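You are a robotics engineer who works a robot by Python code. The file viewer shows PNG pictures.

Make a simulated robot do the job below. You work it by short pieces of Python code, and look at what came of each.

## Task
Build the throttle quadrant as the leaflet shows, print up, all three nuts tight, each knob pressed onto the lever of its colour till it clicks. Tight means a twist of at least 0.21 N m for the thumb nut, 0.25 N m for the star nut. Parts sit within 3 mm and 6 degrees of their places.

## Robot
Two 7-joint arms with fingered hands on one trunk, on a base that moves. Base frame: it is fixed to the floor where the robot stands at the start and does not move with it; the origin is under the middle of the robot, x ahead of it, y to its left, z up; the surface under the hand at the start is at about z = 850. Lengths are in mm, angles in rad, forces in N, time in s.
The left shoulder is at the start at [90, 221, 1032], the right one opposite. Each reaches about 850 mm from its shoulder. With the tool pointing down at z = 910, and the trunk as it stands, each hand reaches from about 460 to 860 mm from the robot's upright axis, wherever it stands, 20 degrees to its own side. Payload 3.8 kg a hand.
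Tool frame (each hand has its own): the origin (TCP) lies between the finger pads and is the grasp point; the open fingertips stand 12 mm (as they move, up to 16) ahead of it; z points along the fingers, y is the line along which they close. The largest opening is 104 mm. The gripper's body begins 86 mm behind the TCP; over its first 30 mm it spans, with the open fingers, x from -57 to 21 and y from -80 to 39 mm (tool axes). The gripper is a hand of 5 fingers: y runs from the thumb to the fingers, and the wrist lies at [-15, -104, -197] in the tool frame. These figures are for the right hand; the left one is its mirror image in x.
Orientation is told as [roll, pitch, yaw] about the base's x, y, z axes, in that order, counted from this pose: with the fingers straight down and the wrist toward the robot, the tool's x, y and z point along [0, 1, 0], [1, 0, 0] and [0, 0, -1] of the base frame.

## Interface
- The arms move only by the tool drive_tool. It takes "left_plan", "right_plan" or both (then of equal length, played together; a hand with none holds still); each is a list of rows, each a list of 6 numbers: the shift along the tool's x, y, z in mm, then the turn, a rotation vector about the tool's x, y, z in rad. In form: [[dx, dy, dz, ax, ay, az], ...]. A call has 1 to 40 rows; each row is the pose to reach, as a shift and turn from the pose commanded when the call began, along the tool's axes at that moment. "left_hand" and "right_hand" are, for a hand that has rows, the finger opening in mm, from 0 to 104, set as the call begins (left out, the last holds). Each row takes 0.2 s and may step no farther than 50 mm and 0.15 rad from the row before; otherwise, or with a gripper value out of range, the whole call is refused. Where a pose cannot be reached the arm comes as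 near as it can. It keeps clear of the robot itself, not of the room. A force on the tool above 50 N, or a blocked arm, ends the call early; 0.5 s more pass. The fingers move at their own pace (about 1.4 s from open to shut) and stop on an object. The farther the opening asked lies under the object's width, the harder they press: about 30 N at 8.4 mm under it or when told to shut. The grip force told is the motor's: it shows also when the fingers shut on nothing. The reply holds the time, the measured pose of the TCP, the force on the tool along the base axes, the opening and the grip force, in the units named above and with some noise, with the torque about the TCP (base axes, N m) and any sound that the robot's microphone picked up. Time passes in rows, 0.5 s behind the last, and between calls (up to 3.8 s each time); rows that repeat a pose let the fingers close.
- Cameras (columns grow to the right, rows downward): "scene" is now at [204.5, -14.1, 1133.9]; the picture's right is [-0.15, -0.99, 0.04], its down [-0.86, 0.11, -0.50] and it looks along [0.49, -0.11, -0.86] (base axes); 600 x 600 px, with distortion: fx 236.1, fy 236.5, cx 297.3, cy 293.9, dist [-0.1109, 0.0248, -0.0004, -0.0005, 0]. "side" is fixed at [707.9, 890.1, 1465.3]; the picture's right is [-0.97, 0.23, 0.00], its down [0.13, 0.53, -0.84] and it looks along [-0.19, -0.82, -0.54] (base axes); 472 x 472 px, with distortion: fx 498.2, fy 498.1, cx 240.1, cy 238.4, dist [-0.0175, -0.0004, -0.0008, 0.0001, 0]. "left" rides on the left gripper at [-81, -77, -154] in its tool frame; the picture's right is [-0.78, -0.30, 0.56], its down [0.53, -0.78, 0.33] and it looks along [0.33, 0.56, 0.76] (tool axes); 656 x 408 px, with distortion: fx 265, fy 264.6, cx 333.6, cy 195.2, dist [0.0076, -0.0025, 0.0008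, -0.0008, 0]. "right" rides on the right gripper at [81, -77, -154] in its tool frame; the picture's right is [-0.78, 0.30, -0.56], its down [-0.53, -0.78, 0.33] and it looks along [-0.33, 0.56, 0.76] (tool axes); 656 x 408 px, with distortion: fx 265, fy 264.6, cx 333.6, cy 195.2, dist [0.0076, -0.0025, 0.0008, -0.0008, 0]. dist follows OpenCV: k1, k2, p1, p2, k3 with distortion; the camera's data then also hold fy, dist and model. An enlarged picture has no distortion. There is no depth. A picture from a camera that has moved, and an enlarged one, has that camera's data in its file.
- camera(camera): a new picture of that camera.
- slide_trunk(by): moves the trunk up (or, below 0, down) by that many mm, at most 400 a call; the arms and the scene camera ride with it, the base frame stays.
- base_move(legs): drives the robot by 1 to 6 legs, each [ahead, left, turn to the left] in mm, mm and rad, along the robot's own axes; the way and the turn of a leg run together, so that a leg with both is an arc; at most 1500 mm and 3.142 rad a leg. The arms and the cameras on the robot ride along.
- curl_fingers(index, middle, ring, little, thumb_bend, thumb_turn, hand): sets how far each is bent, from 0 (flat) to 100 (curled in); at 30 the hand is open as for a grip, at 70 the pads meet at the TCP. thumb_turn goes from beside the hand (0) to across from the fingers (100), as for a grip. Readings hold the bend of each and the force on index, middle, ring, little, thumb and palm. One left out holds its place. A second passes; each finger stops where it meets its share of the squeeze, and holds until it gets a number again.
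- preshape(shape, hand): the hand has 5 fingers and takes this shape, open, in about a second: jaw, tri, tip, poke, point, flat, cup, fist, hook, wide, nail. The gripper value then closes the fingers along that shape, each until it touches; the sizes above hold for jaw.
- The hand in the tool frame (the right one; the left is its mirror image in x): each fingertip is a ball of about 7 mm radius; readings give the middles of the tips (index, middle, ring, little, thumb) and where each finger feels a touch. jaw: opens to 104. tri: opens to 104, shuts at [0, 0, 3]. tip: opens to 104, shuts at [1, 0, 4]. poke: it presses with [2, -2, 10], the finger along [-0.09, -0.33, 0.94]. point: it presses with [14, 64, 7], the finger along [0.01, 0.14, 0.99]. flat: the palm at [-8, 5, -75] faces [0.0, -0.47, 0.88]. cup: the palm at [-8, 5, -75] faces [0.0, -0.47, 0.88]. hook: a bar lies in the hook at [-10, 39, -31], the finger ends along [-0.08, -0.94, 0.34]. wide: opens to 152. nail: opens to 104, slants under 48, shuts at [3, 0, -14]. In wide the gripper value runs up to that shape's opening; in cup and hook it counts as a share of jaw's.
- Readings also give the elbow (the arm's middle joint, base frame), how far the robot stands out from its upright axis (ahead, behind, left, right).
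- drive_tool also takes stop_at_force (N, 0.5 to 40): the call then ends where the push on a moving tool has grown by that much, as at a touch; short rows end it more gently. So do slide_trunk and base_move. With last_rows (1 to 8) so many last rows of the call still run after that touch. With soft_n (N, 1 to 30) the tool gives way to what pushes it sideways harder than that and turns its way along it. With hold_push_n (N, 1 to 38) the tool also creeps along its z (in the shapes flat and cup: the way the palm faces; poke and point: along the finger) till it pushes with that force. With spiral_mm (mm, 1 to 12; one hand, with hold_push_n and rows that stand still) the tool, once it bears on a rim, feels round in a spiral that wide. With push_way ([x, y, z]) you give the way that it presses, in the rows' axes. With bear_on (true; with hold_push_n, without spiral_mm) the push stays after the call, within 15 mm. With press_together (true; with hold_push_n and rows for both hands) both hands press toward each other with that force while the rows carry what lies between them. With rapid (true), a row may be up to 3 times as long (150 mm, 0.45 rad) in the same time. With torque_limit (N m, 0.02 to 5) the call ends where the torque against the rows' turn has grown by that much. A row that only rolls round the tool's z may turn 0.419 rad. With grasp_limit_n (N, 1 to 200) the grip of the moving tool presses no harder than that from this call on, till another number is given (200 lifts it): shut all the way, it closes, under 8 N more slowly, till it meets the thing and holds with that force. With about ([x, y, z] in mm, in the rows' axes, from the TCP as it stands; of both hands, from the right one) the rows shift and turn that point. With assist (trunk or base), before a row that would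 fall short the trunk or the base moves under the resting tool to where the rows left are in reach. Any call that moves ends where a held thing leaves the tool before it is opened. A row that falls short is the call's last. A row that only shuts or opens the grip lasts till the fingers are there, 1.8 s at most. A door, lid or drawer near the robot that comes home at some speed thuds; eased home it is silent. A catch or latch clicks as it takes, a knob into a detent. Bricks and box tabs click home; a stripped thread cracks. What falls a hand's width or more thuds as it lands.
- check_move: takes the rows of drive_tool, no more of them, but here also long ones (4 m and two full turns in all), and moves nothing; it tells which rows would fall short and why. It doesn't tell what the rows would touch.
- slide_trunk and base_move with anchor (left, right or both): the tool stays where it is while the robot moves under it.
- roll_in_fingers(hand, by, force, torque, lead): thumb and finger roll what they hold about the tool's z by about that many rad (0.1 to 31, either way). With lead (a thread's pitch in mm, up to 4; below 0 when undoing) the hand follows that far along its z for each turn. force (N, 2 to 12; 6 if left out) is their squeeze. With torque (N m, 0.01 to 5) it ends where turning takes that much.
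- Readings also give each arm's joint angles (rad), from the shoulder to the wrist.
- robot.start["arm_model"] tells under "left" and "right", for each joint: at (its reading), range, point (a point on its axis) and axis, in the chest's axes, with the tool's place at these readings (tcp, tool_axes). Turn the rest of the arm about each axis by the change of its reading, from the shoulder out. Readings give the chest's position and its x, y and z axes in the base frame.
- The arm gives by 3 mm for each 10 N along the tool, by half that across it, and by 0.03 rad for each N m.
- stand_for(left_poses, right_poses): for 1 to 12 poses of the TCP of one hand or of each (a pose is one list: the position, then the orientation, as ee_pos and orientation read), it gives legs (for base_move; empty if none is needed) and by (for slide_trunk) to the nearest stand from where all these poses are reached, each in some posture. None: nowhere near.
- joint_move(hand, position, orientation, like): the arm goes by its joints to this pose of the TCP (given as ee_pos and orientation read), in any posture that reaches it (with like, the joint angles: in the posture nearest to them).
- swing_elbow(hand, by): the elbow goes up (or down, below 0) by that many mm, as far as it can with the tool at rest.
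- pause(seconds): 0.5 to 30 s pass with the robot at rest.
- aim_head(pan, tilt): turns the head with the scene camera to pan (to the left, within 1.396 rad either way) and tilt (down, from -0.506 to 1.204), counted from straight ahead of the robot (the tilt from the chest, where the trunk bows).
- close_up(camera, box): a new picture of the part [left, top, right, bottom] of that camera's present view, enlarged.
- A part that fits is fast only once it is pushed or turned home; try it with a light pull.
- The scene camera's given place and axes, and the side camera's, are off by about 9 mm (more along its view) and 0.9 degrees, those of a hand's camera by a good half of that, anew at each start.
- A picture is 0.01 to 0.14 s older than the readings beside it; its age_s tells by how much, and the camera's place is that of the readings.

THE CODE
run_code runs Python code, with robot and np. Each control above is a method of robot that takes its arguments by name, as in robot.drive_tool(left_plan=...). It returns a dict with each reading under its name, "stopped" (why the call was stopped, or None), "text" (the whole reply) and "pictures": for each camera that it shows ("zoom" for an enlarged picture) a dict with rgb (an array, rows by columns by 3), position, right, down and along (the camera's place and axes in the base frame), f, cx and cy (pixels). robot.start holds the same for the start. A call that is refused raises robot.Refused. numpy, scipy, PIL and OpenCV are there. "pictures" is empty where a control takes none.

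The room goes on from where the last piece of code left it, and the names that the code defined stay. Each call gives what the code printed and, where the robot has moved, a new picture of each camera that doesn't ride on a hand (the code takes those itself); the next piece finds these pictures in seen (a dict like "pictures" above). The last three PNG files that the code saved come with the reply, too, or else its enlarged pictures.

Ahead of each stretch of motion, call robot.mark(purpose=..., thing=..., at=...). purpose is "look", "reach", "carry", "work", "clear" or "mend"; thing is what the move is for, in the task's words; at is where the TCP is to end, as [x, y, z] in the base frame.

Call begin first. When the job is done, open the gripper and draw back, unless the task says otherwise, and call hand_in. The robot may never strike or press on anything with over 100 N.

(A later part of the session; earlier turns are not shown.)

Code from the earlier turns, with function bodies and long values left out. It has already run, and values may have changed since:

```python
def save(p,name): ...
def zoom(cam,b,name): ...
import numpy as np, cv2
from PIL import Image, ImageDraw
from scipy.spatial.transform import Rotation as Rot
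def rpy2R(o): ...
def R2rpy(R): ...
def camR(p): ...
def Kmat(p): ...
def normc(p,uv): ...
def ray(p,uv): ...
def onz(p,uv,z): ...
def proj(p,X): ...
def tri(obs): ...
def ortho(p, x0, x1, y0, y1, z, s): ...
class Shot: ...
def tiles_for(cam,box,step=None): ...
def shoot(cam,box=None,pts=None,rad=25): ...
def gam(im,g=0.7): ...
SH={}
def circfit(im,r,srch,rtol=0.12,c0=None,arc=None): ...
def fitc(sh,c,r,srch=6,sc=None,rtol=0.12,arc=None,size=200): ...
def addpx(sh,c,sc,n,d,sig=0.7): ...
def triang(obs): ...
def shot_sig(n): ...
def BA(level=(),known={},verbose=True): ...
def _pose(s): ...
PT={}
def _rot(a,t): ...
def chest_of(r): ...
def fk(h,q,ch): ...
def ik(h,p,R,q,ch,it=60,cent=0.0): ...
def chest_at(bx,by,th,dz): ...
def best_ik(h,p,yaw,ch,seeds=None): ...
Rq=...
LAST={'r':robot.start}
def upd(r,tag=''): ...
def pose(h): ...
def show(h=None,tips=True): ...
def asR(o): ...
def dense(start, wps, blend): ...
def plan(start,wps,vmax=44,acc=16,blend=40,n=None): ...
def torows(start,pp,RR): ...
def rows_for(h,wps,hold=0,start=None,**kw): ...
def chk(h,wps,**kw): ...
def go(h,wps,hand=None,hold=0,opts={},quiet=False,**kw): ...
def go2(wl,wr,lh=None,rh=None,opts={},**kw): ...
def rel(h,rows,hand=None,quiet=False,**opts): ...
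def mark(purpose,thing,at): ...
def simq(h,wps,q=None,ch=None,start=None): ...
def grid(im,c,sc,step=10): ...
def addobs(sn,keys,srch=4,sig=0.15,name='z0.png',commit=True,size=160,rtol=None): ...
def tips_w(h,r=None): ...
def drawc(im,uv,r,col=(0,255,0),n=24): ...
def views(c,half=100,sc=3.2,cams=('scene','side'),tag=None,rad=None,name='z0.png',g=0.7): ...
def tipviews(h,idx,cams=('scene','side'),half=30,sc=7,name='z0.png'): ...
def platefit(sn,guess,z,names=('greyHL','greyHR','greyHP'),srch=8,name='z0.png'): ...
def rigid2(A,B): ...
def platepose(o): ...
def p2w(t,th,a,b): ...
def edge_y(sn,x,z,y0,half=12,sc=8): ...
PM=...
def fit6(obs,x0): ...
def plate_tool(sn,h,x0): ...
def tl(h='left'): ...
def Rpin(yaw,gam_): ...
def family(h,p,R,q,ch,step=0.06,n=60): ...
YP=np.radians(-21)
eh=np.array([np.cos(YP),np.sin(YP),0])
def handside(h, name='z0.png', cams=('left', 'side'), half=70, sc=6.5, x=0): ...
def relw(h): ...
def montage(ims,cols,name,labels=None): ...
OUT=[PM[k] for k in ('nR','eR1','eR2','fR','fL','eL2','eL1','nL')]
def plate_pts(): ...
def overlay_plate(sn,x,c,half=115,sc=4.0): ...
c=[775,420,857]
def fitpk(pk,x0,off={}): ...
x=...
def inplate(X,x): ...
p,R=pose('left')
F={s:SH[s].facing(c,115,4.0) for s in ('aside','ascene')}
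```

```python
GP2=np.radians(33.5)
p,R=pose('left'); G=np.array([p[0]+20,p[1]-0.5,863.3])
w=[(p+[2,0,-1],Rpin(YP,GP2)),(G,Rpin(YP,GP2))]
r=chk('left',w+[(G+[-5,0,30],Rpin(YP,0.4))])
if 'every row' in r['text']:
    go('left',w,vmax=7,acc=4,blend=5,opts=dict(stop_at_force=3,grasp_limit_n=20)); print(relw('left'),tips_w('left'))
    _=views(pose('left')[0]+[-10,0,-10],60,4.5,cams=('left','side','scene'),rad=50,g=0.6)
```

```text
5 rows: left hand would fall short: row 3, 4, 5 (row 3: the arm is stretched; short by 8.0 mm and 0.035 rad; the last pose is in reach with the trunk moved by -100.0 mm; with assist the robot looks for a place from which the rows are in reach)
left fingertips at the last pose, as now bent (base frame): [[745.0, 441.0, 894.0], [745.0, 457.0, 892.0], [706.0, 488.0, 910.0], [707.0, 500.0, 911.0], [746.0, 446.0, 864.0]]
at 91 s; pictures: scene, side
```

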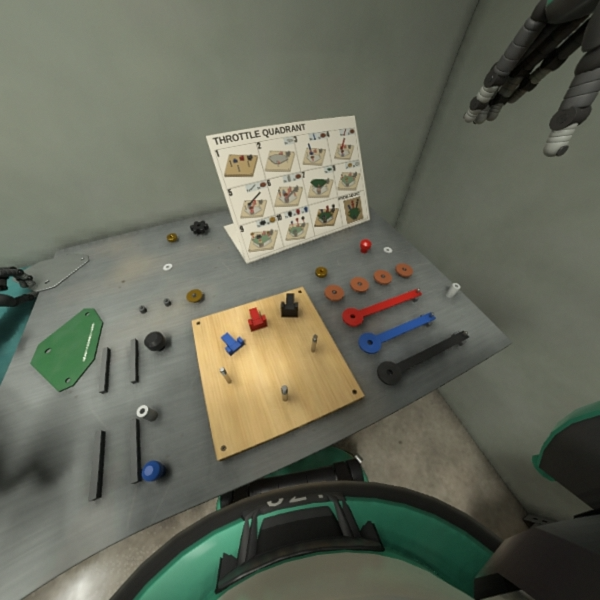

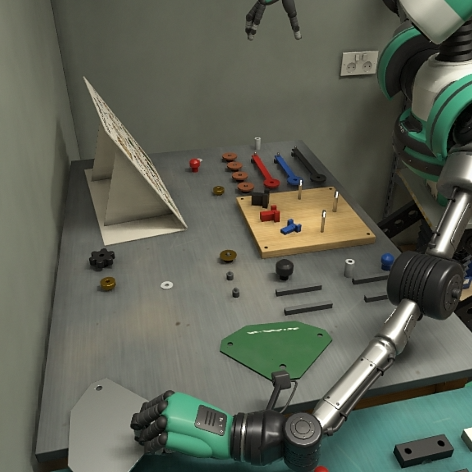

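```python
r=upd(robot.slide_trunk(by=-35,anchor='left')); show('left')
p,R=pose('left')
w=[(np.array([742,442.5,863.5]),Rpin(YP,GP2)),(G,Rpin(YP,GP2))]
r=chk('left',w+[(G+[-12,0,30],Rpin(YP,0.4))])
if 'every row' in r['text']:
    go('left',w,vmax=7,acc=4,blend=5,opts=dict(stop_at_force=3,grasp_limit_n=20)); print(relw('left'),tips_w('left'))
_=views(pose('left')[0]+[-10,0,-10],60,4.5,cams=('left','side','scene'),rad=50,g=0.6)
```

```text
t 92.3 stopped: None base [-1.2, -2.5, -0.247] chest [21.0, -4.3, 1123.3]
  left [742.0, 444.0, 867.4] [0.004, -0.886, -0.369] F [-0.5, 0.5, -0.2] T [-0.03, 0.03, -0.01] w 14.6 g 0.1 fingers
   ff [0.1, 0.0, 0.0, 0.0, 0.1, 0.1] tips [[-5.1, -4.3, -7.4], [10.0, -7.8, -11.8], [24.0, -10.8, -62.8], [36.5, -9.3, -66.9], [1.2, -30.7, 2.5]] 
   q [0.564, 0.674, 0.529, 0.913, 1.799, -0.894, -1.482] elbow [259.5, 360.5, 924.8]
6 rows: every row is in reach
left fingertips at the last pose, as now bent (base frame): [[738.0, 440.0, 891.0], [738.0, 456.0, 889.0], [699.0, 486.0, 907.0], [699.0, 498.0, 908.0], [739.0, 445.0, 862.0]]
t 94.7 stopped: None base [-1.2, -2.5, -0.247] chest [20.9, -4.5, 1123.3]
  left [759.9, 441.0, 861.5] [-0.002, -0.987, -0.364] F [0.2, -1.0, 1.0] T [0.04, -0.02, -0.01] w 14.8 g 0.8 fingers
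   ff [0.0, 1.3, 0.1, 0.0, 0.4, 0.0] tips [[-5.1, -4.3, -7.4], [10.2, -7.2, -11.5], [24.0, -10.8, -62.8], [36.5, -9.3, -66.9], [1.2, -30.7, 2.5]] 
   q [0.728, 0.648, 0.562, 0.674, 1.864, -0.967, -1.714] elbow [291.0, 347.9, 942.0]
  > left_touch: [-, [13.8, -13.9, -6.5], -, -, [-1.9, -28.6, -23.1]]
  > left joints allow a turn about the tool's z of: [0.175, -0.524]
[[ -8.54  -5.11   0.5 ]
 [-13.57  10.19   0.32]
 [-58.37  23.99  25.58]
 [-60.97  36.49  29.07]
 [-14.84   1.16 -26.99]] [[750.1  439.29 862.  ]
 [750.88 455.38 861.82]
 [714.   484.3  887.08]
 [716.05 496.91 890.57]
 [746.46 447.4  834.51]]
at 95 s; pictures: scene, side, z0.png
```

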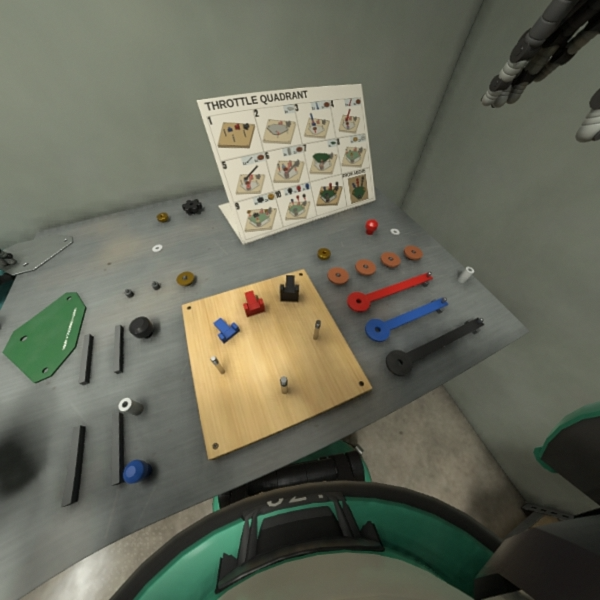

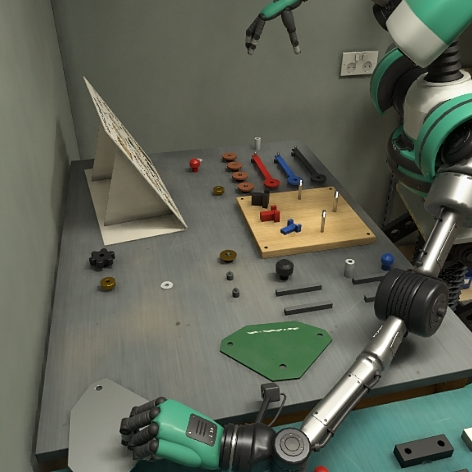

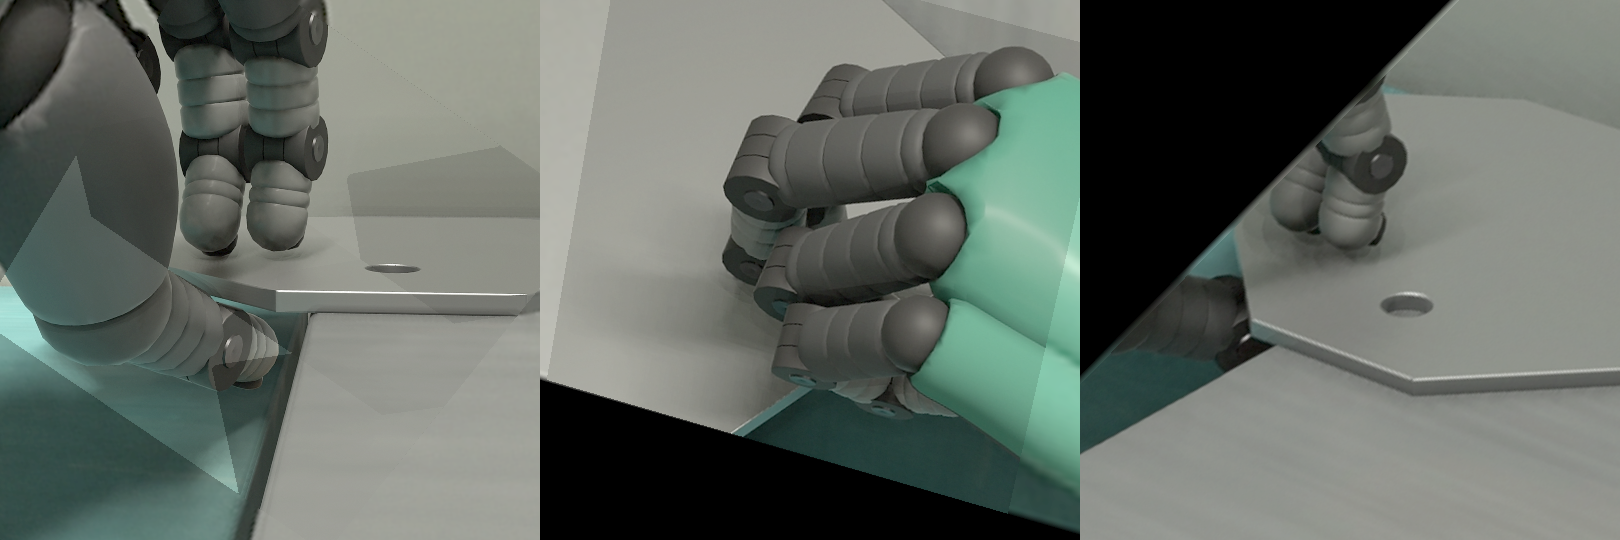

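```python
r=upd(robot.curl_fingers(thumb_bend=85,hand='left')); show('left'); print(relw('left'))
SH['aside']=shoot('side',pts=[c],rad=110); SH['ascene']=shoot('scene',pts=[c],rad=110)
F={s:SH[s].facing(c,115,4.0) for s in ('aside','ascene')}
montage([gam(F[s][0]) for s in F],2,'z0.png')
```

```text
t 95.7 stopped: None base [-1.2, -2.5, -0.247] chest [20.9, -4.5, 1123.4]
  left [759.6, 441.1, 861.6] [0.002, -0.994, -0.369] F [-1.1, -0.1, 0.9] T [0.03, -0.15, 0.02] w 12.2 g 8.2 fingers
   ff [0.1, 8.1, 0.0, 0.0, 7.5, 0.0] tips [[-5.1, -4.3, -7.4], [10.2, -5.6, -10.8], [24.0, -10.8, -62.8], [36.5, -9.3, -66.9], [1.4, -28.1, 4.8]] 
   q [0.728, 0.648, 0.564, 0.674, 1.866, -0.969, -1.721] elbow [291.0, 347.9, 942.0]
  > left_mean force: [-0.75, -0.05, 0.45]
  > left_touch: [-, [7.8, -12.0, -5.3], -, -, [-1.4, -26.7, -19.7]]
  > right_mean force: [0.07, 0.01, 0.06]
[[ -8.55  -5.09   0.43]
 [-12.1   10.21   1.21]
 [-58.51  24.01  25.22]
 [-61.12  36.51  28.73]
 [-11.3    1.44 -26.17]]
at 96 s; pictures: scene, side, z0.png
```

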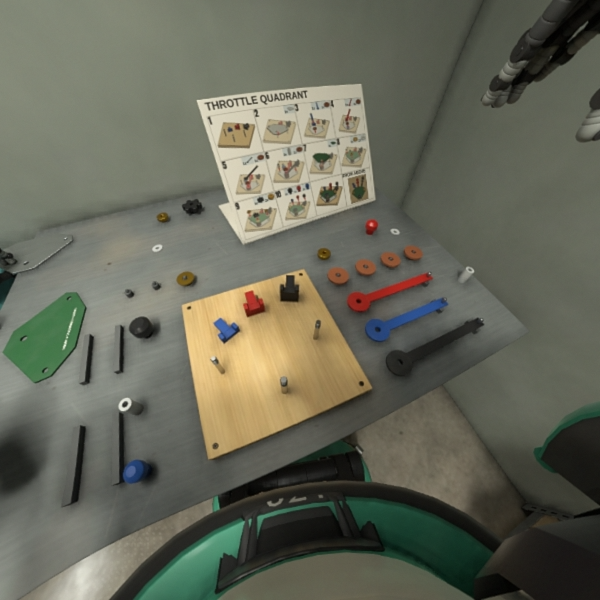

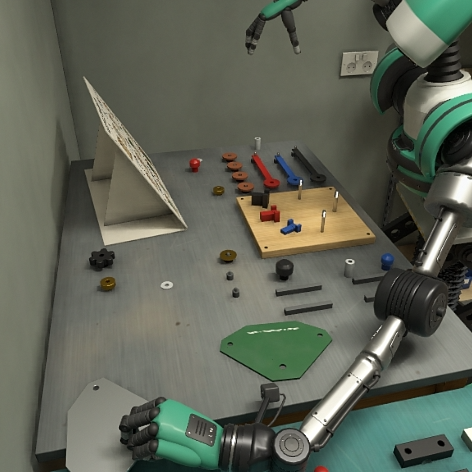

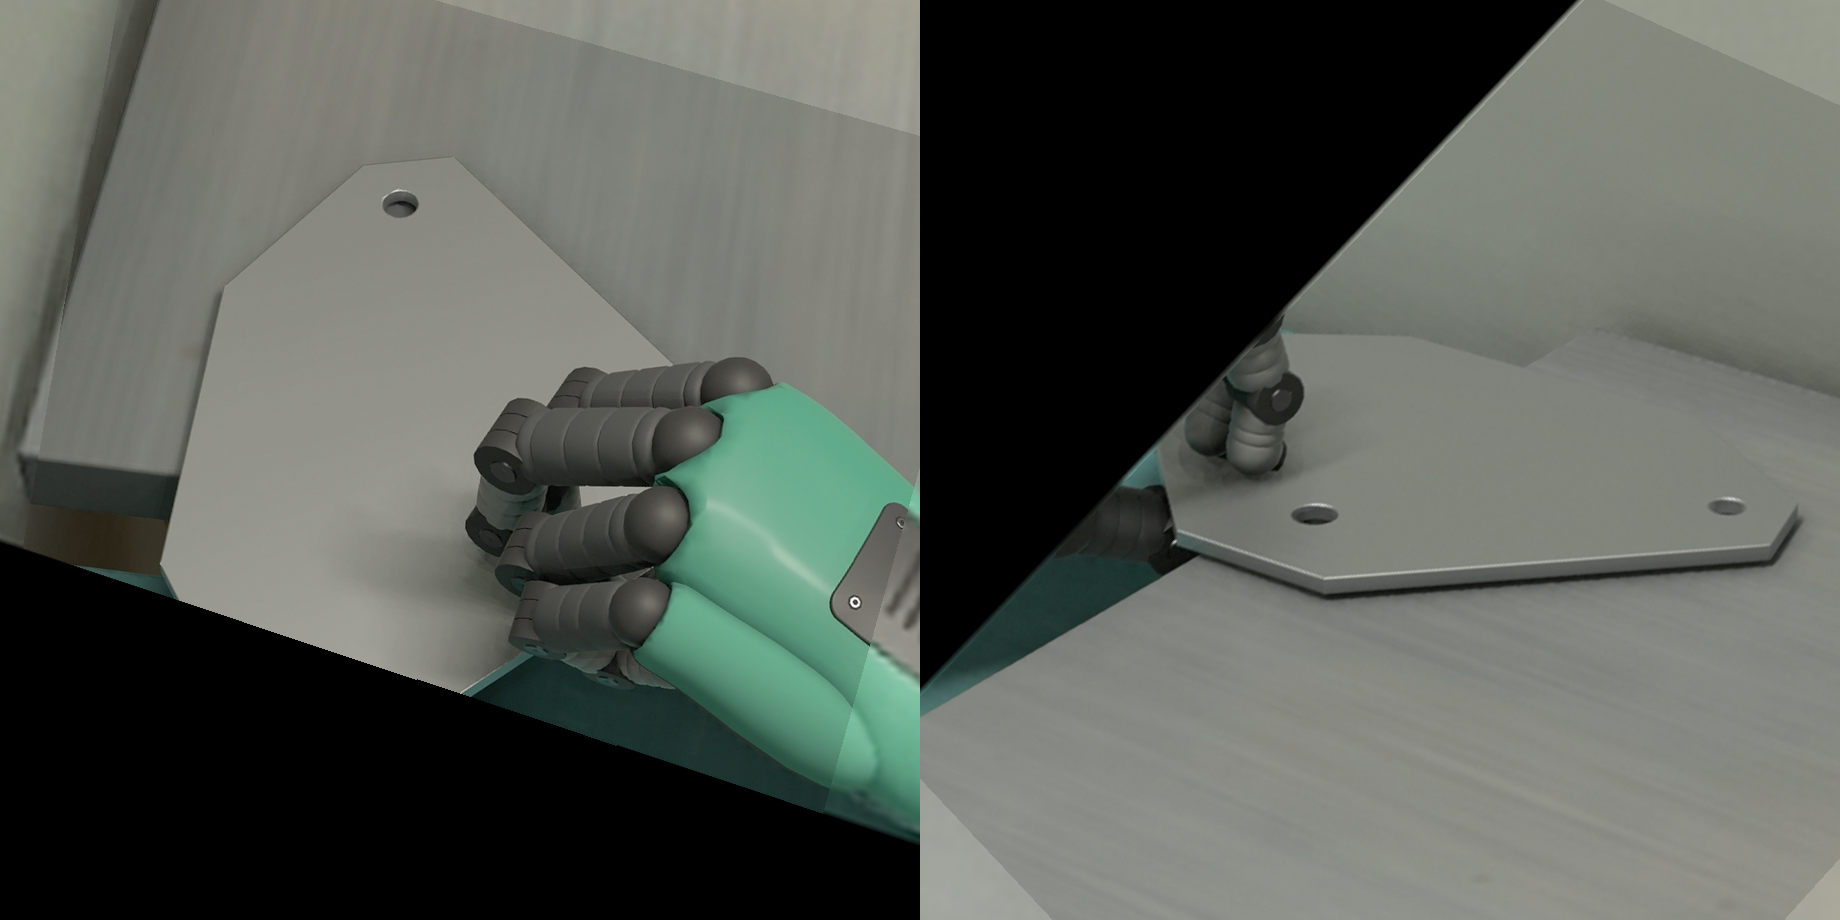

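```python
p,R=pose('left')
go('left',[(p+1.5*eh+[0,0,20],R)],vmax=2.5,acc=2,hold=2); print(relw('left'),LAST['r']['left_bend'])
_=views(pose('left')[0]+[0,-10,-12],70,4,cams=('left','scene'),rad=60,g=0.6)
```

```text
t 98.1 stopped: None base [-1.2, -2.5, -0.247] chest [21.2, -4.4, 1123.3]
  left [761.4, 439.7, 881.8] [-0.002, -0.989, -0.365] F [-0.1, -1.4, 0.2] T [0.05, -0.06, 0.0] w 11.1 g 4.4 fingers
   ff [0.1, 4.6, 0.0, 0.0, 5.0, 0.0] tips [[-5.1, -4.3, -7.4], [9.7, -9.9, -13.1], [24.0, -10.8, -62.8], [36.5, -9.3, -66.9], [0.9, -27.5, 4.9]] 
   q [0.7, 0.649, 0.555, 0.766, 1.843, -0.939, -1.632] elbow [286.8, 351.6, 932.7]
  > left_mean force: [-0.25, -0.2, -0.51]
  > left_touch: [-, [4.6, -15.2, -8.1], -, -, [-1.1, -25.2, -19.5]]
  > right_mean force: [-0.09, -0.49, -0.42]
  > left joints allow a turn about the tool's z of: [0.175, -0.524]
[[ -8.54  -5.11   0.48]
 [-16.39   9.69  -1.08]
 [-58.42  23.99  25.46]
 [-61.03  36.49  28.95]
 [-11.02   0.86 -25.67]] [76.0, 79.0, 100.0, 100.0, 68.0, 100.0]
at 98 s; pictures: scene, side, z0.png
```

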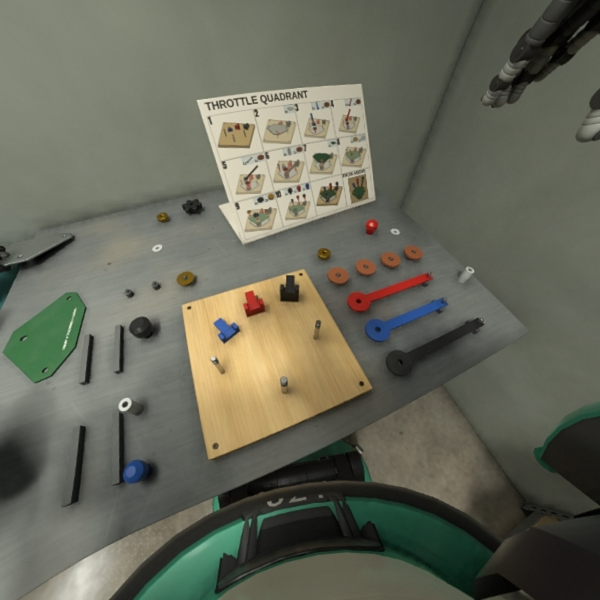

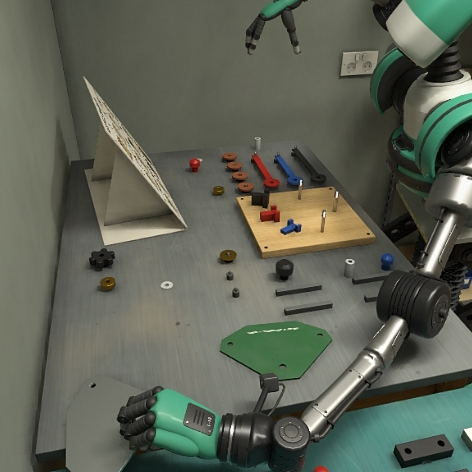

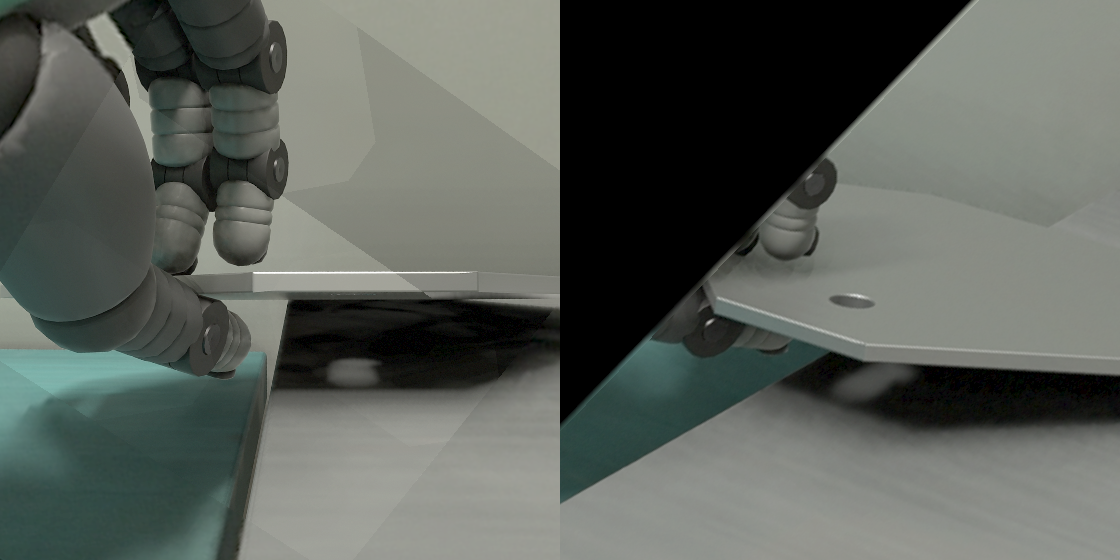

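```python
c=[780,420,862]
SH['aside']=shoot('side',pts=[c],rad=110); SH['ascene']=shoot('scene',pts=[c],rad=110)
F={s:SH[s].facing(c,115,4.0) for s in ('aside','ascene')}
montage([gam(F[s][0]) for s in F],2,'z0.png')
```

```text
at 98 s; pictures: z0.png
```

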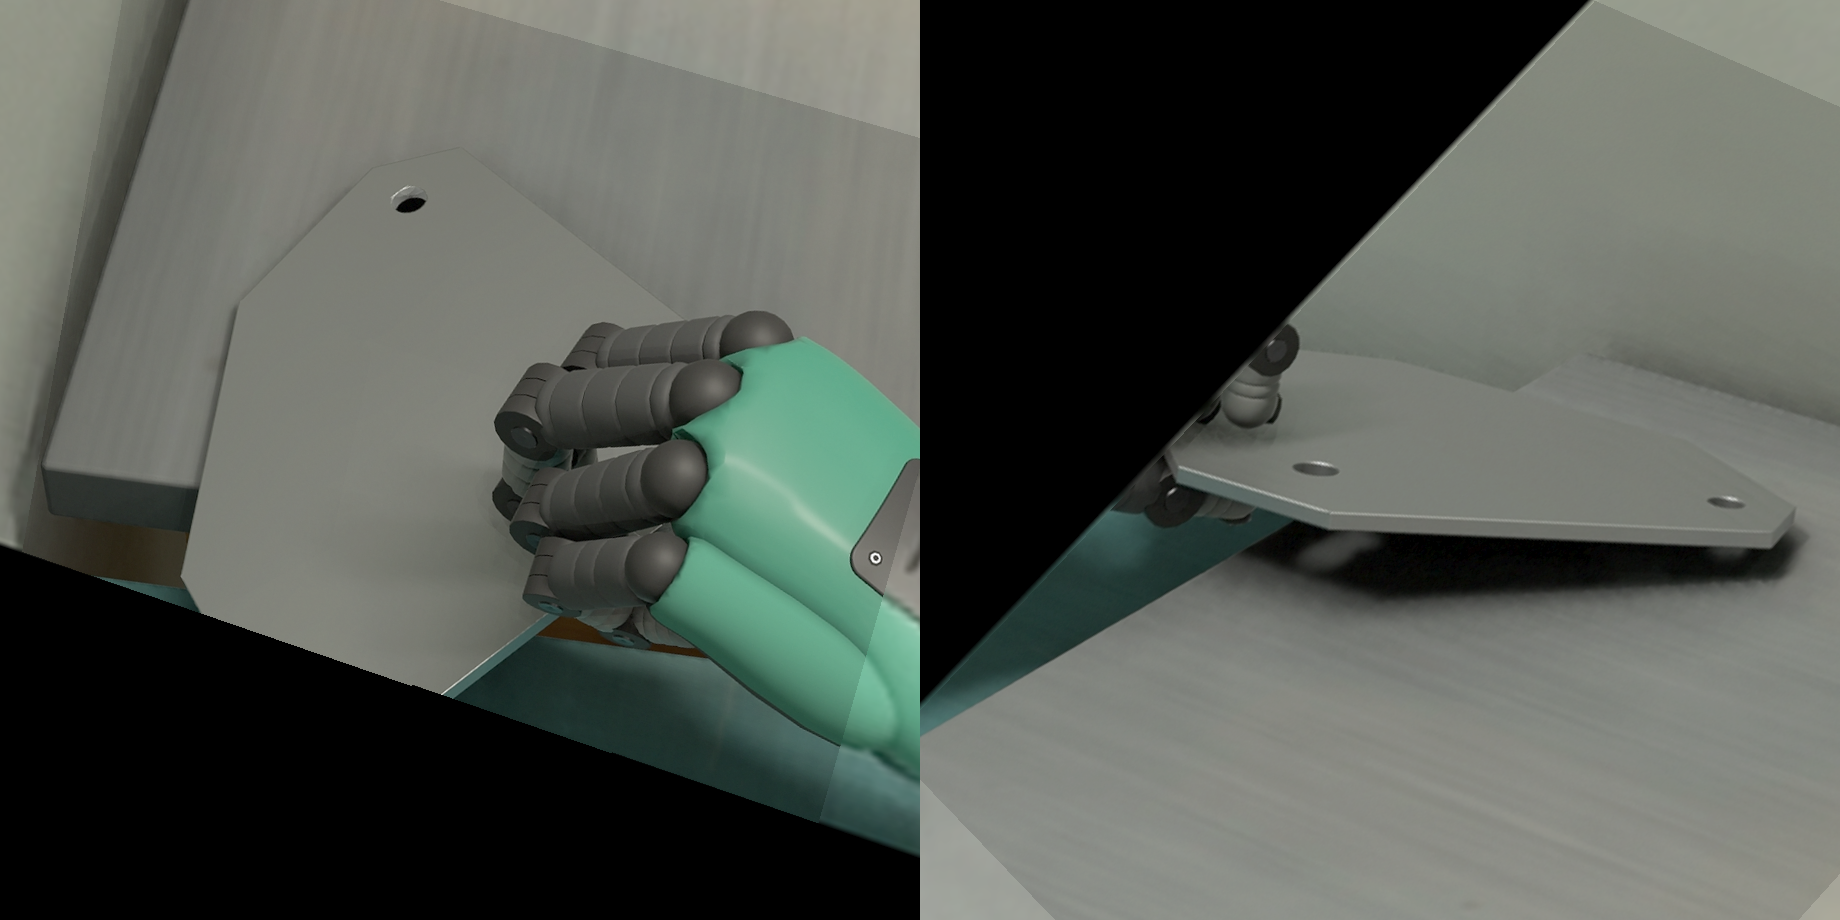

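```python
x=fitpk({'aside':{'HR':(408,198),'eR1':(461,147),'eR2':(371,168),'fR':(239,301),'fL':(181,576)},'ascene':{'HP':(1316,467),'HR':(1726,502),'nR':(1328,513),'nL':(1178,465),'eR1':(1771,533),'eR2':(1793,507),'fR':(1688,442)}},[740,412,870,0,0.15,0],{'ascene':(920,0)})
import re
def touches(h):
    l=[l for l in LAST['r']['text'].split('\n') if l.startswith(h+'_touch')]
    if not l: return {}
    v=eval(l[0].split(':',1)[1].replace('-,','None,').replace('-]','None]')); return {i:np.array(a) for i,a in enumerate(v) if a is not None}
print(inplate(tips_w('left')[[0,1,4]],x))
p,R=pose('left'); print(inplate(p+np.array(list(touches('left').values()))@R.T,x))
```

```text
[743.22 412.16 875.85] [-0.06 11.52  2.31] res 0.55
[[  7.93  25.48   8.21  21.25]
 [  6.93  42.17   6.43   8.74]
 [ 13.25  31.97 -17.39  20.42]]
[[ 7.52 36.99 -0.78 12.82]
 [-7.79 37.71 -6.03  1.49]]
at 98 s; pictures: none, as the robot has not moved
```

```python
def about(h,pt,Rn,shift=(0,0,0)):
    p,R=pose(h); return (np.array(pt)+np.array(shift)-Rn@(R.T@(np.array(pt)-p)),Rn)
p,R=pose('left'); pt=p+R@np.array([1,-20,-14.])
w=[about('left',pt,Rpin(YP,np.radians(23.5)),[1,0,5])]
go('left',w,vmax=9,acc=4); print(relw('left'))
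r=upd(robot.curl_fingers(thumb_bend=90,hand='left')); show('left'); print(relw('left'),LAST['r']['left_bend'])
_=views(pose('left')[0]+[0,-10,-12],70,4,cams=('left','scene'),rad=60,g=0.6)
```

```text
t 99.9 stopped: stopped in row 7 (left hand): the held thing left the tool; the commanded pose is now the measured one base [-1.2, -2.5, -0.247] chest [21.1, -4.3, 1123.3]
  left [760.8, 442.1, 887.2] [-0.001, -1.102, -0.366] F [-0.6, -0.8, -1.3] T [-0.02, -0.01, -0.03] w 7.7 g 1.0 fingers
   ff [0.1, 0.1, 0.0, 0.0, 1.0, 0.0] tips [[-5.1, -4.3, -7.4], [9.8, -7.1, -11.8], [24.0, -10.8, -62.8], [36.5, -9.3, -66.9], [0.7, -22.1, 3.3]] 
   q [0.742, 0.625, 0.627, 0.684, 1.913, -1.007, -1.772] elbow [295.1, 344.3, 937.8]
  > left_touch: [-, -, -, -, [1.0, -19.4, -18.9]]
  > left joints allow a turn about the tool's z of: [0.175, -0.698]
  > stopped in row 7 (left hand): the held thing left the tool; the commanded pose is now the measured one
[[ -8.54  -5.1   -0.49]
 [-13.74   9.8   -1.01]
 [-60.91  23.99  18.73]
 [-63.89  36.5   21.91]
 [ -7.04   0.69 -21.21]]
t 101.5 stopped: None base [-1.2, -2.5, -0.247] chest [21.3, -4.3, 1123.3]
  left [760.5, 442.6, 887.0] [0.002, -1.1, -0.367] F [0.4, -0.7, 0.1] T [0.03, 0.0, 0.02] w 2.7 g 11.8 fingers
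   ff [2.2, 8.7, 0.0, 0.0, 12.2, 0.0] tips [[-4.1, -1.9, -7.2], [9.7, -4.1, -9.5], [24.0, -10.8, -62.8], [36.5, -9.3, -66.9], [-1.2, -17.2, 3.3]] 
   q [0.738, 0.625, 0.627, 0.688, 1.913, -1.007, -1.77] elbow [295.8, 343.1, 937.5]
  > left_mean force: [0.04, 0.15, -0.16]
  > left_touch: [[-5.8, -8.6, -5.2], [6.0, -9.8, -4.2], -, -, [-0.9, -11.1, 1.7]]
  > right_mean force: [0.05, -0.11, 0.02]
[[ -7.28  -4.1    1.57]
 [-10.32   9.7    0.66]
 [-60.86  24.01  18.88]
 [-63.82  36.51  22.09]
 [ -4.86  -1.18 -16.83]] [76.0, 77.0, 100.0, 100.0, 64.0, 100.0]
at 102 s; pictures: scene, side, z0.png
```

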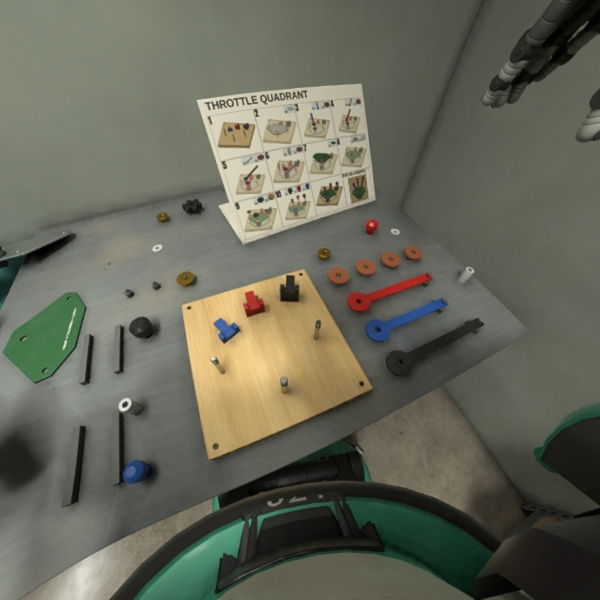

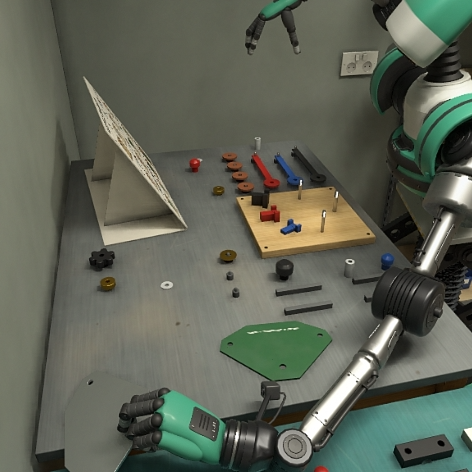

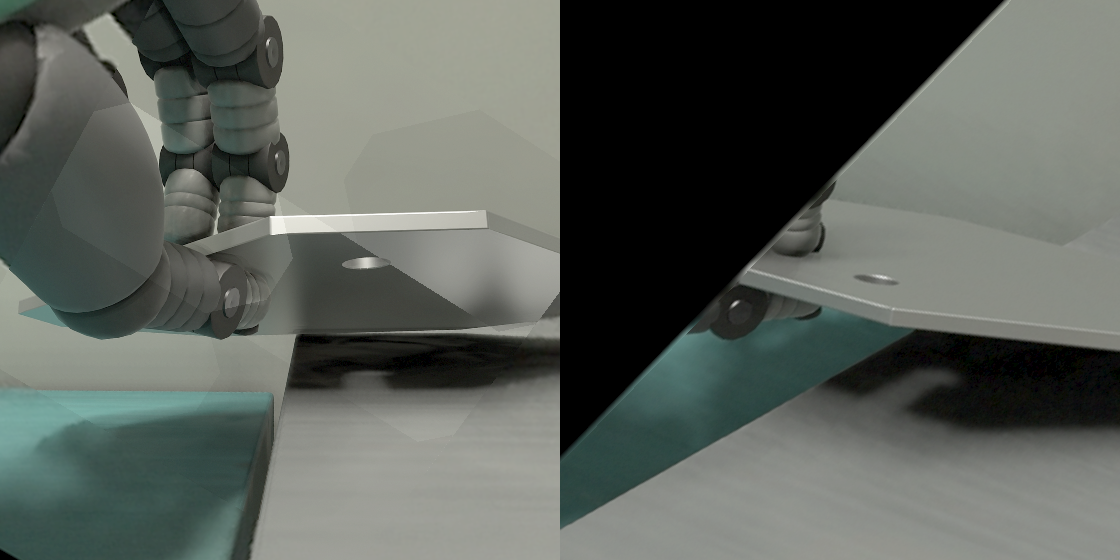

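```python
mark('carry','grey base plate',[245,-39,945])
p,R=pose('left'); pt=p+R@np.array([1,-10,0.])
w=[about('left',pt,Rpin(YP,np.radians(21)),[-4,0,14])]
go('left',w,vmax=6,acc=3,hold=3); print(relw('left'),LAST['r']['left_bend'])
c=[775,420,885]
SH['aside']=shoot('side',pts=[c],rad=110); SH['ascene']=shoot('scene',pts=[c],rad=110)
F={s:SH[s].facing(c,115,4.0) for s in ('aside','ascene')}
montage([gam(F[s][0]) for s in F],2,'z0.png')
```

```text
t 103.8 stopped: None base [-1.2, -2.5, -0.247] chest [21.4, -4.2, 1123.3]
  left [755.7, 443.3, 902.8] [0.001, -1.201, -0.363] F [0.9, -0.5, -1.2] T [0.07, 0.08, 0.01] w 3.1 g 11.1 fingers
   ff [2.7, 7.4, 0.0, 0.1, 11.9, 0.1] tips [[-4.1, -1.9, -7.2], [10.1, -4.9, -10.1], [24.0, -10.8, -62.8], [36.5, -9.3, -66.9], [-1.2, -17.2, 3.3]] 
   q [0.737, 0.595, 0.693, 0.696, 1.969, -1.054, -1.833] elbow [294.0, 339.5, 931.9]
  > left_mean force: [0.43, -0.21, -1.76]
  > left_touch: [[-5.9, -8.5, -5.6], [6.2, -10.3, -4.6], -, -, [-0.6, -11.7, 2.8]]
  > right_mean force: [0.12, 0.09, -0.35]
  > left joints allow a turn about the tool's z of: [0.175, -0.698]
[[ -7.4   -4.1    0.83]
 [-11.19  10.1   -0.91]
 [-62.45  24.    12.64]
 [-65.73  36.5   15.52]
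 [ -3.14  -1.19 -17.23]] [76.0, 77.0, 100.0, 100.0, 64.0, 100.0]
at 104 s; pictures: scene, side, z0.png
```

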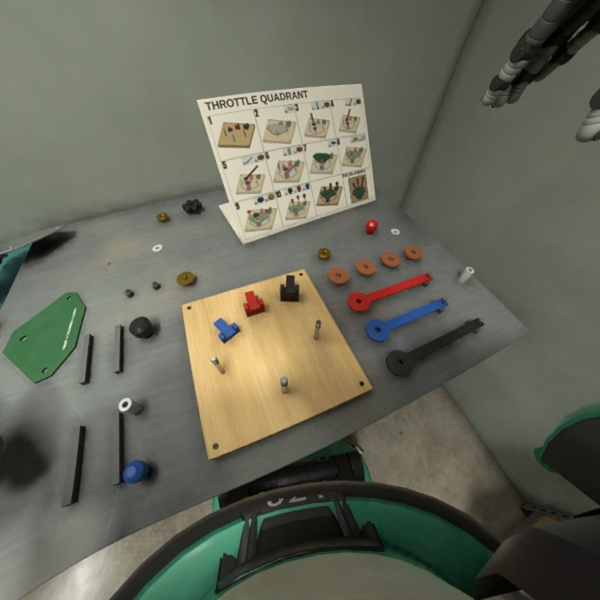

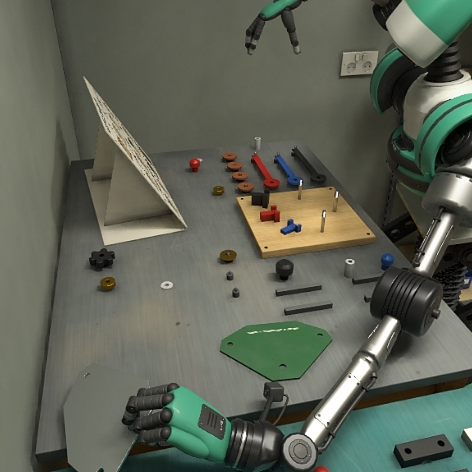

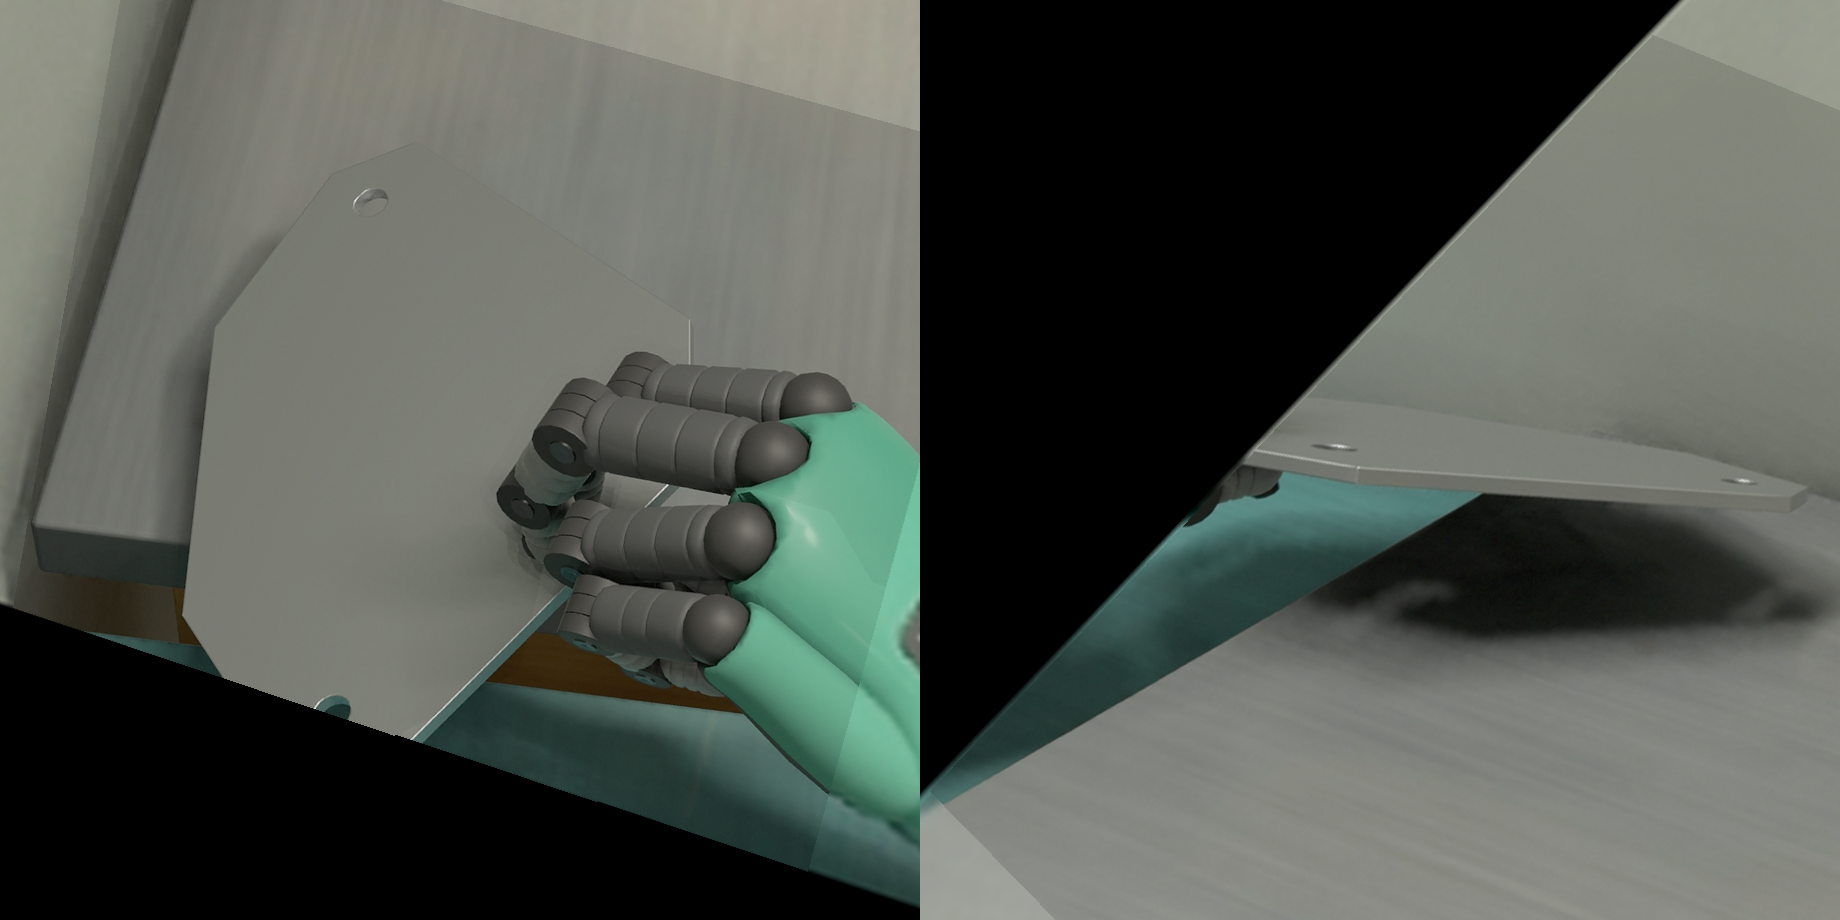

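```python
x=fitpk({'aside':{'HR':(370,202),'eR1':(416,142),'eR2':(333,173),'fR':(215,326),'fL':(183,614),'nR':(689,320)},'ascene':{'HP':(1333,447),'HR':(1739,480),'nR':(1357,467),'eR1':(1788,493),'eR2':(1806,487)}},[740,412,890,0,0.3,0],{'ascene':(920,0)})
print(inplate(tips_w('left')[[0,1,4]],x))
p,R=pose('left'); print(inplate(p+np.array(list(touches('left').values()))@R.T,x))
Rpl=Rot.from_rotvec(x[3:]).as_matrix(); print('normal in tool',R.T@Rpl[:,2]); print([ (k,(x[:3]+Rpl@np.r_[PM[k],-4])[2].round(1)) for k in PM])
r=upd(robot.curl_fingers(thumb_bend=95,hand='left')); show('left'); print(relw('left'),LAST['r']['left_bend'])
```

```text
[744.2  411.38 901.32] [-4.45 17.85  4.58] res 0.49
[[ 4.59 29.96  6.25 15.72]
 [ 7.65 44.44  6.53  7.65]
 [14.98 31.98 -9.27 21.64]]
[[ 5.16 29.26 -0.72 16.62]
 [10.95 40.06 -0.15 13.07]
 [14.9  31.44 -3.74 21.97]]
normal in tool [ 0.2   0.97 -0.12]
[('HP', np.float64(897.5)), ('HL', np.float64(872.7)), ('HR', np.float64(884.4)), ('nL', np.float64(903.7)), ('nR', np.float64(907.0)), ('eR1', np.float64(889.4)), ('eR2', np.float64(881.7)), ('fR', np.float64(869.0)), ('fL', np.float64(862.4)), ('eL1', np.float64(875.0)), ('eL2', np.float64(868.1))]
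t 104.7 stopped: None base [-1.2, -2.5, -0.247] chest [21.4, -4.3, 1123.3]
  left [755.7, 443.4, 902.7] [0.001, -1.201, -0.365] F [1.1, 1.2, -1.7] T [0.04, 0.04, -0.05] w 3.5 g 11.2 fingers
   ff [2.8, 8.3, 0.1, 0.1, 13.0, 0.0] tips [[-5.2, -1.7, -7.1], [9.9, -5.0, -10.5], [24.0, -10.8, -62.8], [36.5, -9.3, -66.9], [-2.6, -17.4, 4.4]] 
   q [0.737, 0.595, 0.693, 0.696, 1.969, -1.054, -1.833] elbow [294.0, 339.5, 931.9]
  > left_mean force: [-0.16, 0.22, -1.69]
  > left_touch: [[-7.0, -7.0, -6.3], [5.4, -11.4, -5.2], -, -, [-0.7, -11.8, 3.6]]
  > right_mean force: [0.07, -0.08, -0.11]
[[ -7.24  -5.2    0.98]
 [-11.6    9.9   -0.86]
 [-62.45  24.    12.64]
 [-65.73  36.5   15.52]
 [ -2.19  -2.59 -17.81]] [76.0, 77.0, 100.0, 100.0, 68.0, 100.0]
at 105 s; pictures: scene, side
```

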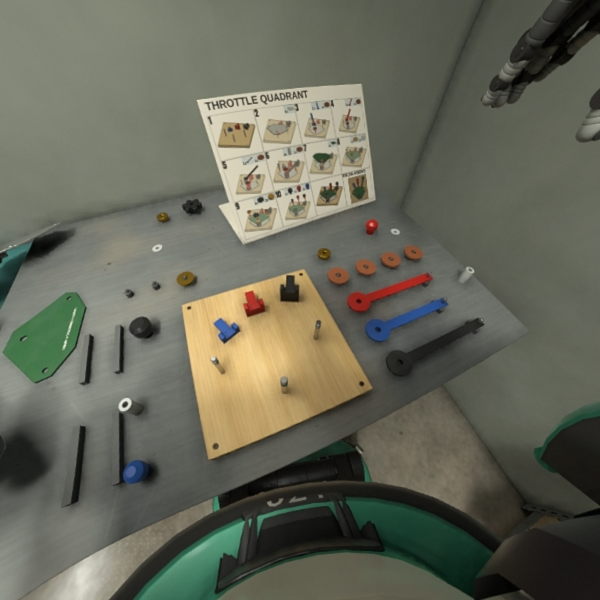

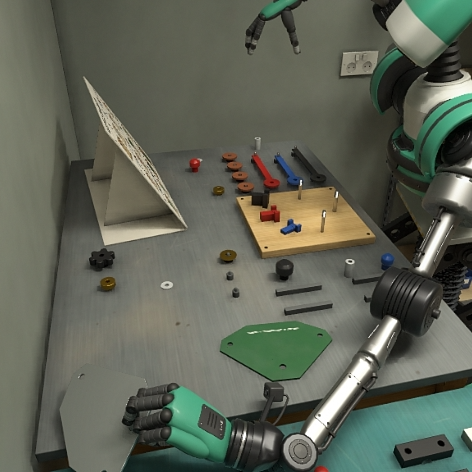

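```python
p,R=pose('left')
HELD={'t':R.T@(x[:3]-p),'R':R.T@Rpl}   # plate top-face frame (origin at pivot hole) in the tool frame
def hand_for(held,pos,Robj):
    Rt=Robj@held['R'].T; return np.array(pos)-Rt@held['t'],Rt
Rz=lambda a:Rot.from_euler('z',a).as_matrix()
for k in ('studP','studL','studR'): print(k,PT[k])
BY=np.arctan2(*((PT['studL']+PT['studR'])/2-PT['studP'])[[1,0]]); print('board yaw',BY)
pp,RR=hand_for(HELD,PT['studP']+[0,0,8],Rz(BY)); print(pp,R2rpy(RR))
def chest_moved(r,bx,by,th):
    b=r['robot x, y, heading']; c,A=chest_of(r); Q=Rz(th-b[2]); return Q@(c-np.array([b[0],b[1],0]))+np.array([bx,by,0]),Q@A
for b in [(-230,-30,0),(-270,-30,0),(-310,-30,0),(-270,20,0)]:
    ch=chest_moved(LAST['r'],*b); fam=family('left',pp,RR,[0.4,0.3,-0.5,2.19,-0.23,-0.29,0.53],ch)
    print(b,len(fam)); 
    for q,el,mg in fam[::14]: print('    ',q,el,round(mg,2))
    s=''
    for k,(p_,y) in Rq.items():
        o=best_ik('right',p_,y,ch); s+=f"{k}:{'--' if o is None else round(o[3],2)} "
    print('  R',s)
```

```text
studP [244.71 -65.15 927.98]
studL [307.14  13.35 925.96]
studR [ 306.11 -144.45  925.95]
board yaw -0.006381723152463481
[257.82 -34.77 943.98] [ 1.05 -1.34 -1.47]
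(-230, -30, 0) 79
     [-0.23 -0.4  -0.17  2.06 -1.31  0.7   0.84] [-247.05   76.86  859.35] 0.0
     [-0.13 -0.03 -0.34  2.06 -0.76  0.39  0.5 ] [-230.51  177.48  829.98] 0.38
     [-0.04  0.18 -0.46  2.06 -0.1   0.31 -0.05] [-206.35  234.96  828.08] 0.45
     [ 0.05  0.34 -0.57  2.06  0.51  0.34 -0.57] [-179.68  278.37  835.26] 0.45
     [ 0.25  0.56 -0.8   2.06  1.09  0.53 -0.99] [-129.52  333.52  860.8 ] 0.45
     [ 0.67  0.76 -1.25  2.06  1.46  0.86 -1.15] [-53.14 377.46 918.14] 0.45
  R b1:0.81 b4:0.87 piv:0.48 piv.5:0.36 blk:0.15 blkup:0.13 blu:0.39 bluP:0.44 bluP2:0.4 spR:0.91 studR:0.56 rk:0.39 
(-270, -30, 0) 79
     [-0.07 -0.38 -0.13  1.94 -1.3   0.66  0.86] [-246.57   82.34  848.11] 0.02
     [ 0.01 -0.03 -0.32  1.94 -0.74  0.38  0.52] [-229.89  177.07  824.29] 0.37
     [ 0.09  0.17 -0.45  1.94 -0.07  0.3  -0.02] [-207.73  231.58  825.3 ] 0.57
     [ 0.18  0.33 -0.58  1.94  0.55  0.34 -0.53] [-182.93  273.94  835.05] 0.57
     [ 0.39  0.55 -0.83  1.94  1.13  0.53 -0.94] [-135.96  328.07  865.4 ] 0.57
     [ 0.8   0.73 -1.3   1.94  1.5   0.86 -1.08] [-66.17 369.16 928.62] 0.57
  R b1:0.84 b4:0.89 piv:0.64 piv.5:0.51 blk:0.29 blkup:0.28 blu:0.54 bluP:0.41 bluP2:0.36 spR:0.89 studR:0.65 rk:-- 
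(-310, -30, 0) 79
     [ 0.08 -0.38 -0.08  1.81 -1.29  0.65  0.87] [-246.28   85.64  844.23] 0.03
     [ 0.14 -0.04 -0.3   1.81 -0.71  0.38  0.53] [-230.52  175.01  824.32] 0.36
     [ 0.22  0.16 -0.45  1.81 -0.04  0.31 -0.  ] [-209.68  228.41  827.64] 0.56
     [ 0.32  0.32 -0.6   1.81  0.59  0.35 -0.5 ] [-185.61  271.06  840.3 ] 0.7
     [ 0.53  0.53 -0.89  1.81  1.16  0.56 -0.88] [-140.68  323.72  876.17] 0.7
     [ 0.94  0.69 -1.38  1.81  1.54  0.88 -0.99] [-77.65 359.17 944.19] 0.7
  R b1:0.89 b4:0.64 piv:0.65 piv.5:0.59 blk:0.44 blkup:0.43 blu:0.71 bluP:0.36 bluP2:0.29 spR:0.92 studR:0.67 rk:-- 
(-270, 20, 0) 75
     [-0.06 -0.4  -0.24  1.87 -1.23  0.58  0.71] [-243.89  124.57  851.15] 0.0
     [ 0.04 -0.1  -0.42  1.87 -0.64  0.34  0.32] [-220.59  203.94  826.14] 0.3
     [ 0.13  0.07 -0.54  1.87  0.03  0.29 -0.23] [-196.49  251.03  823.37] 0.47
     [ 0.24  0.22 -0.68  1.87  0.66  0.35 -0.73] [-168.04  291.97  829.76] 0.63
     [ 0.48  0.44 -0.95  1.87  1.23  0.57 -1.1 ] [-112.37  346.91  858.94] 0.64
     [ 0.9   0.59 -1.42  1.87  1.6   0.93 -1.18] [-35.21 383.74 925.33] 0.64
  R b1:0.85 b4:0.82 piv:0.61 piv.5:0.46 blk:0.35 blkup:0.33 blu:0.6 bluP:0.38 bluP2:0.32 spR:0.88 studR:0.66 rk:--
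at 105 s; pictures: none, as the robot has not moved
```

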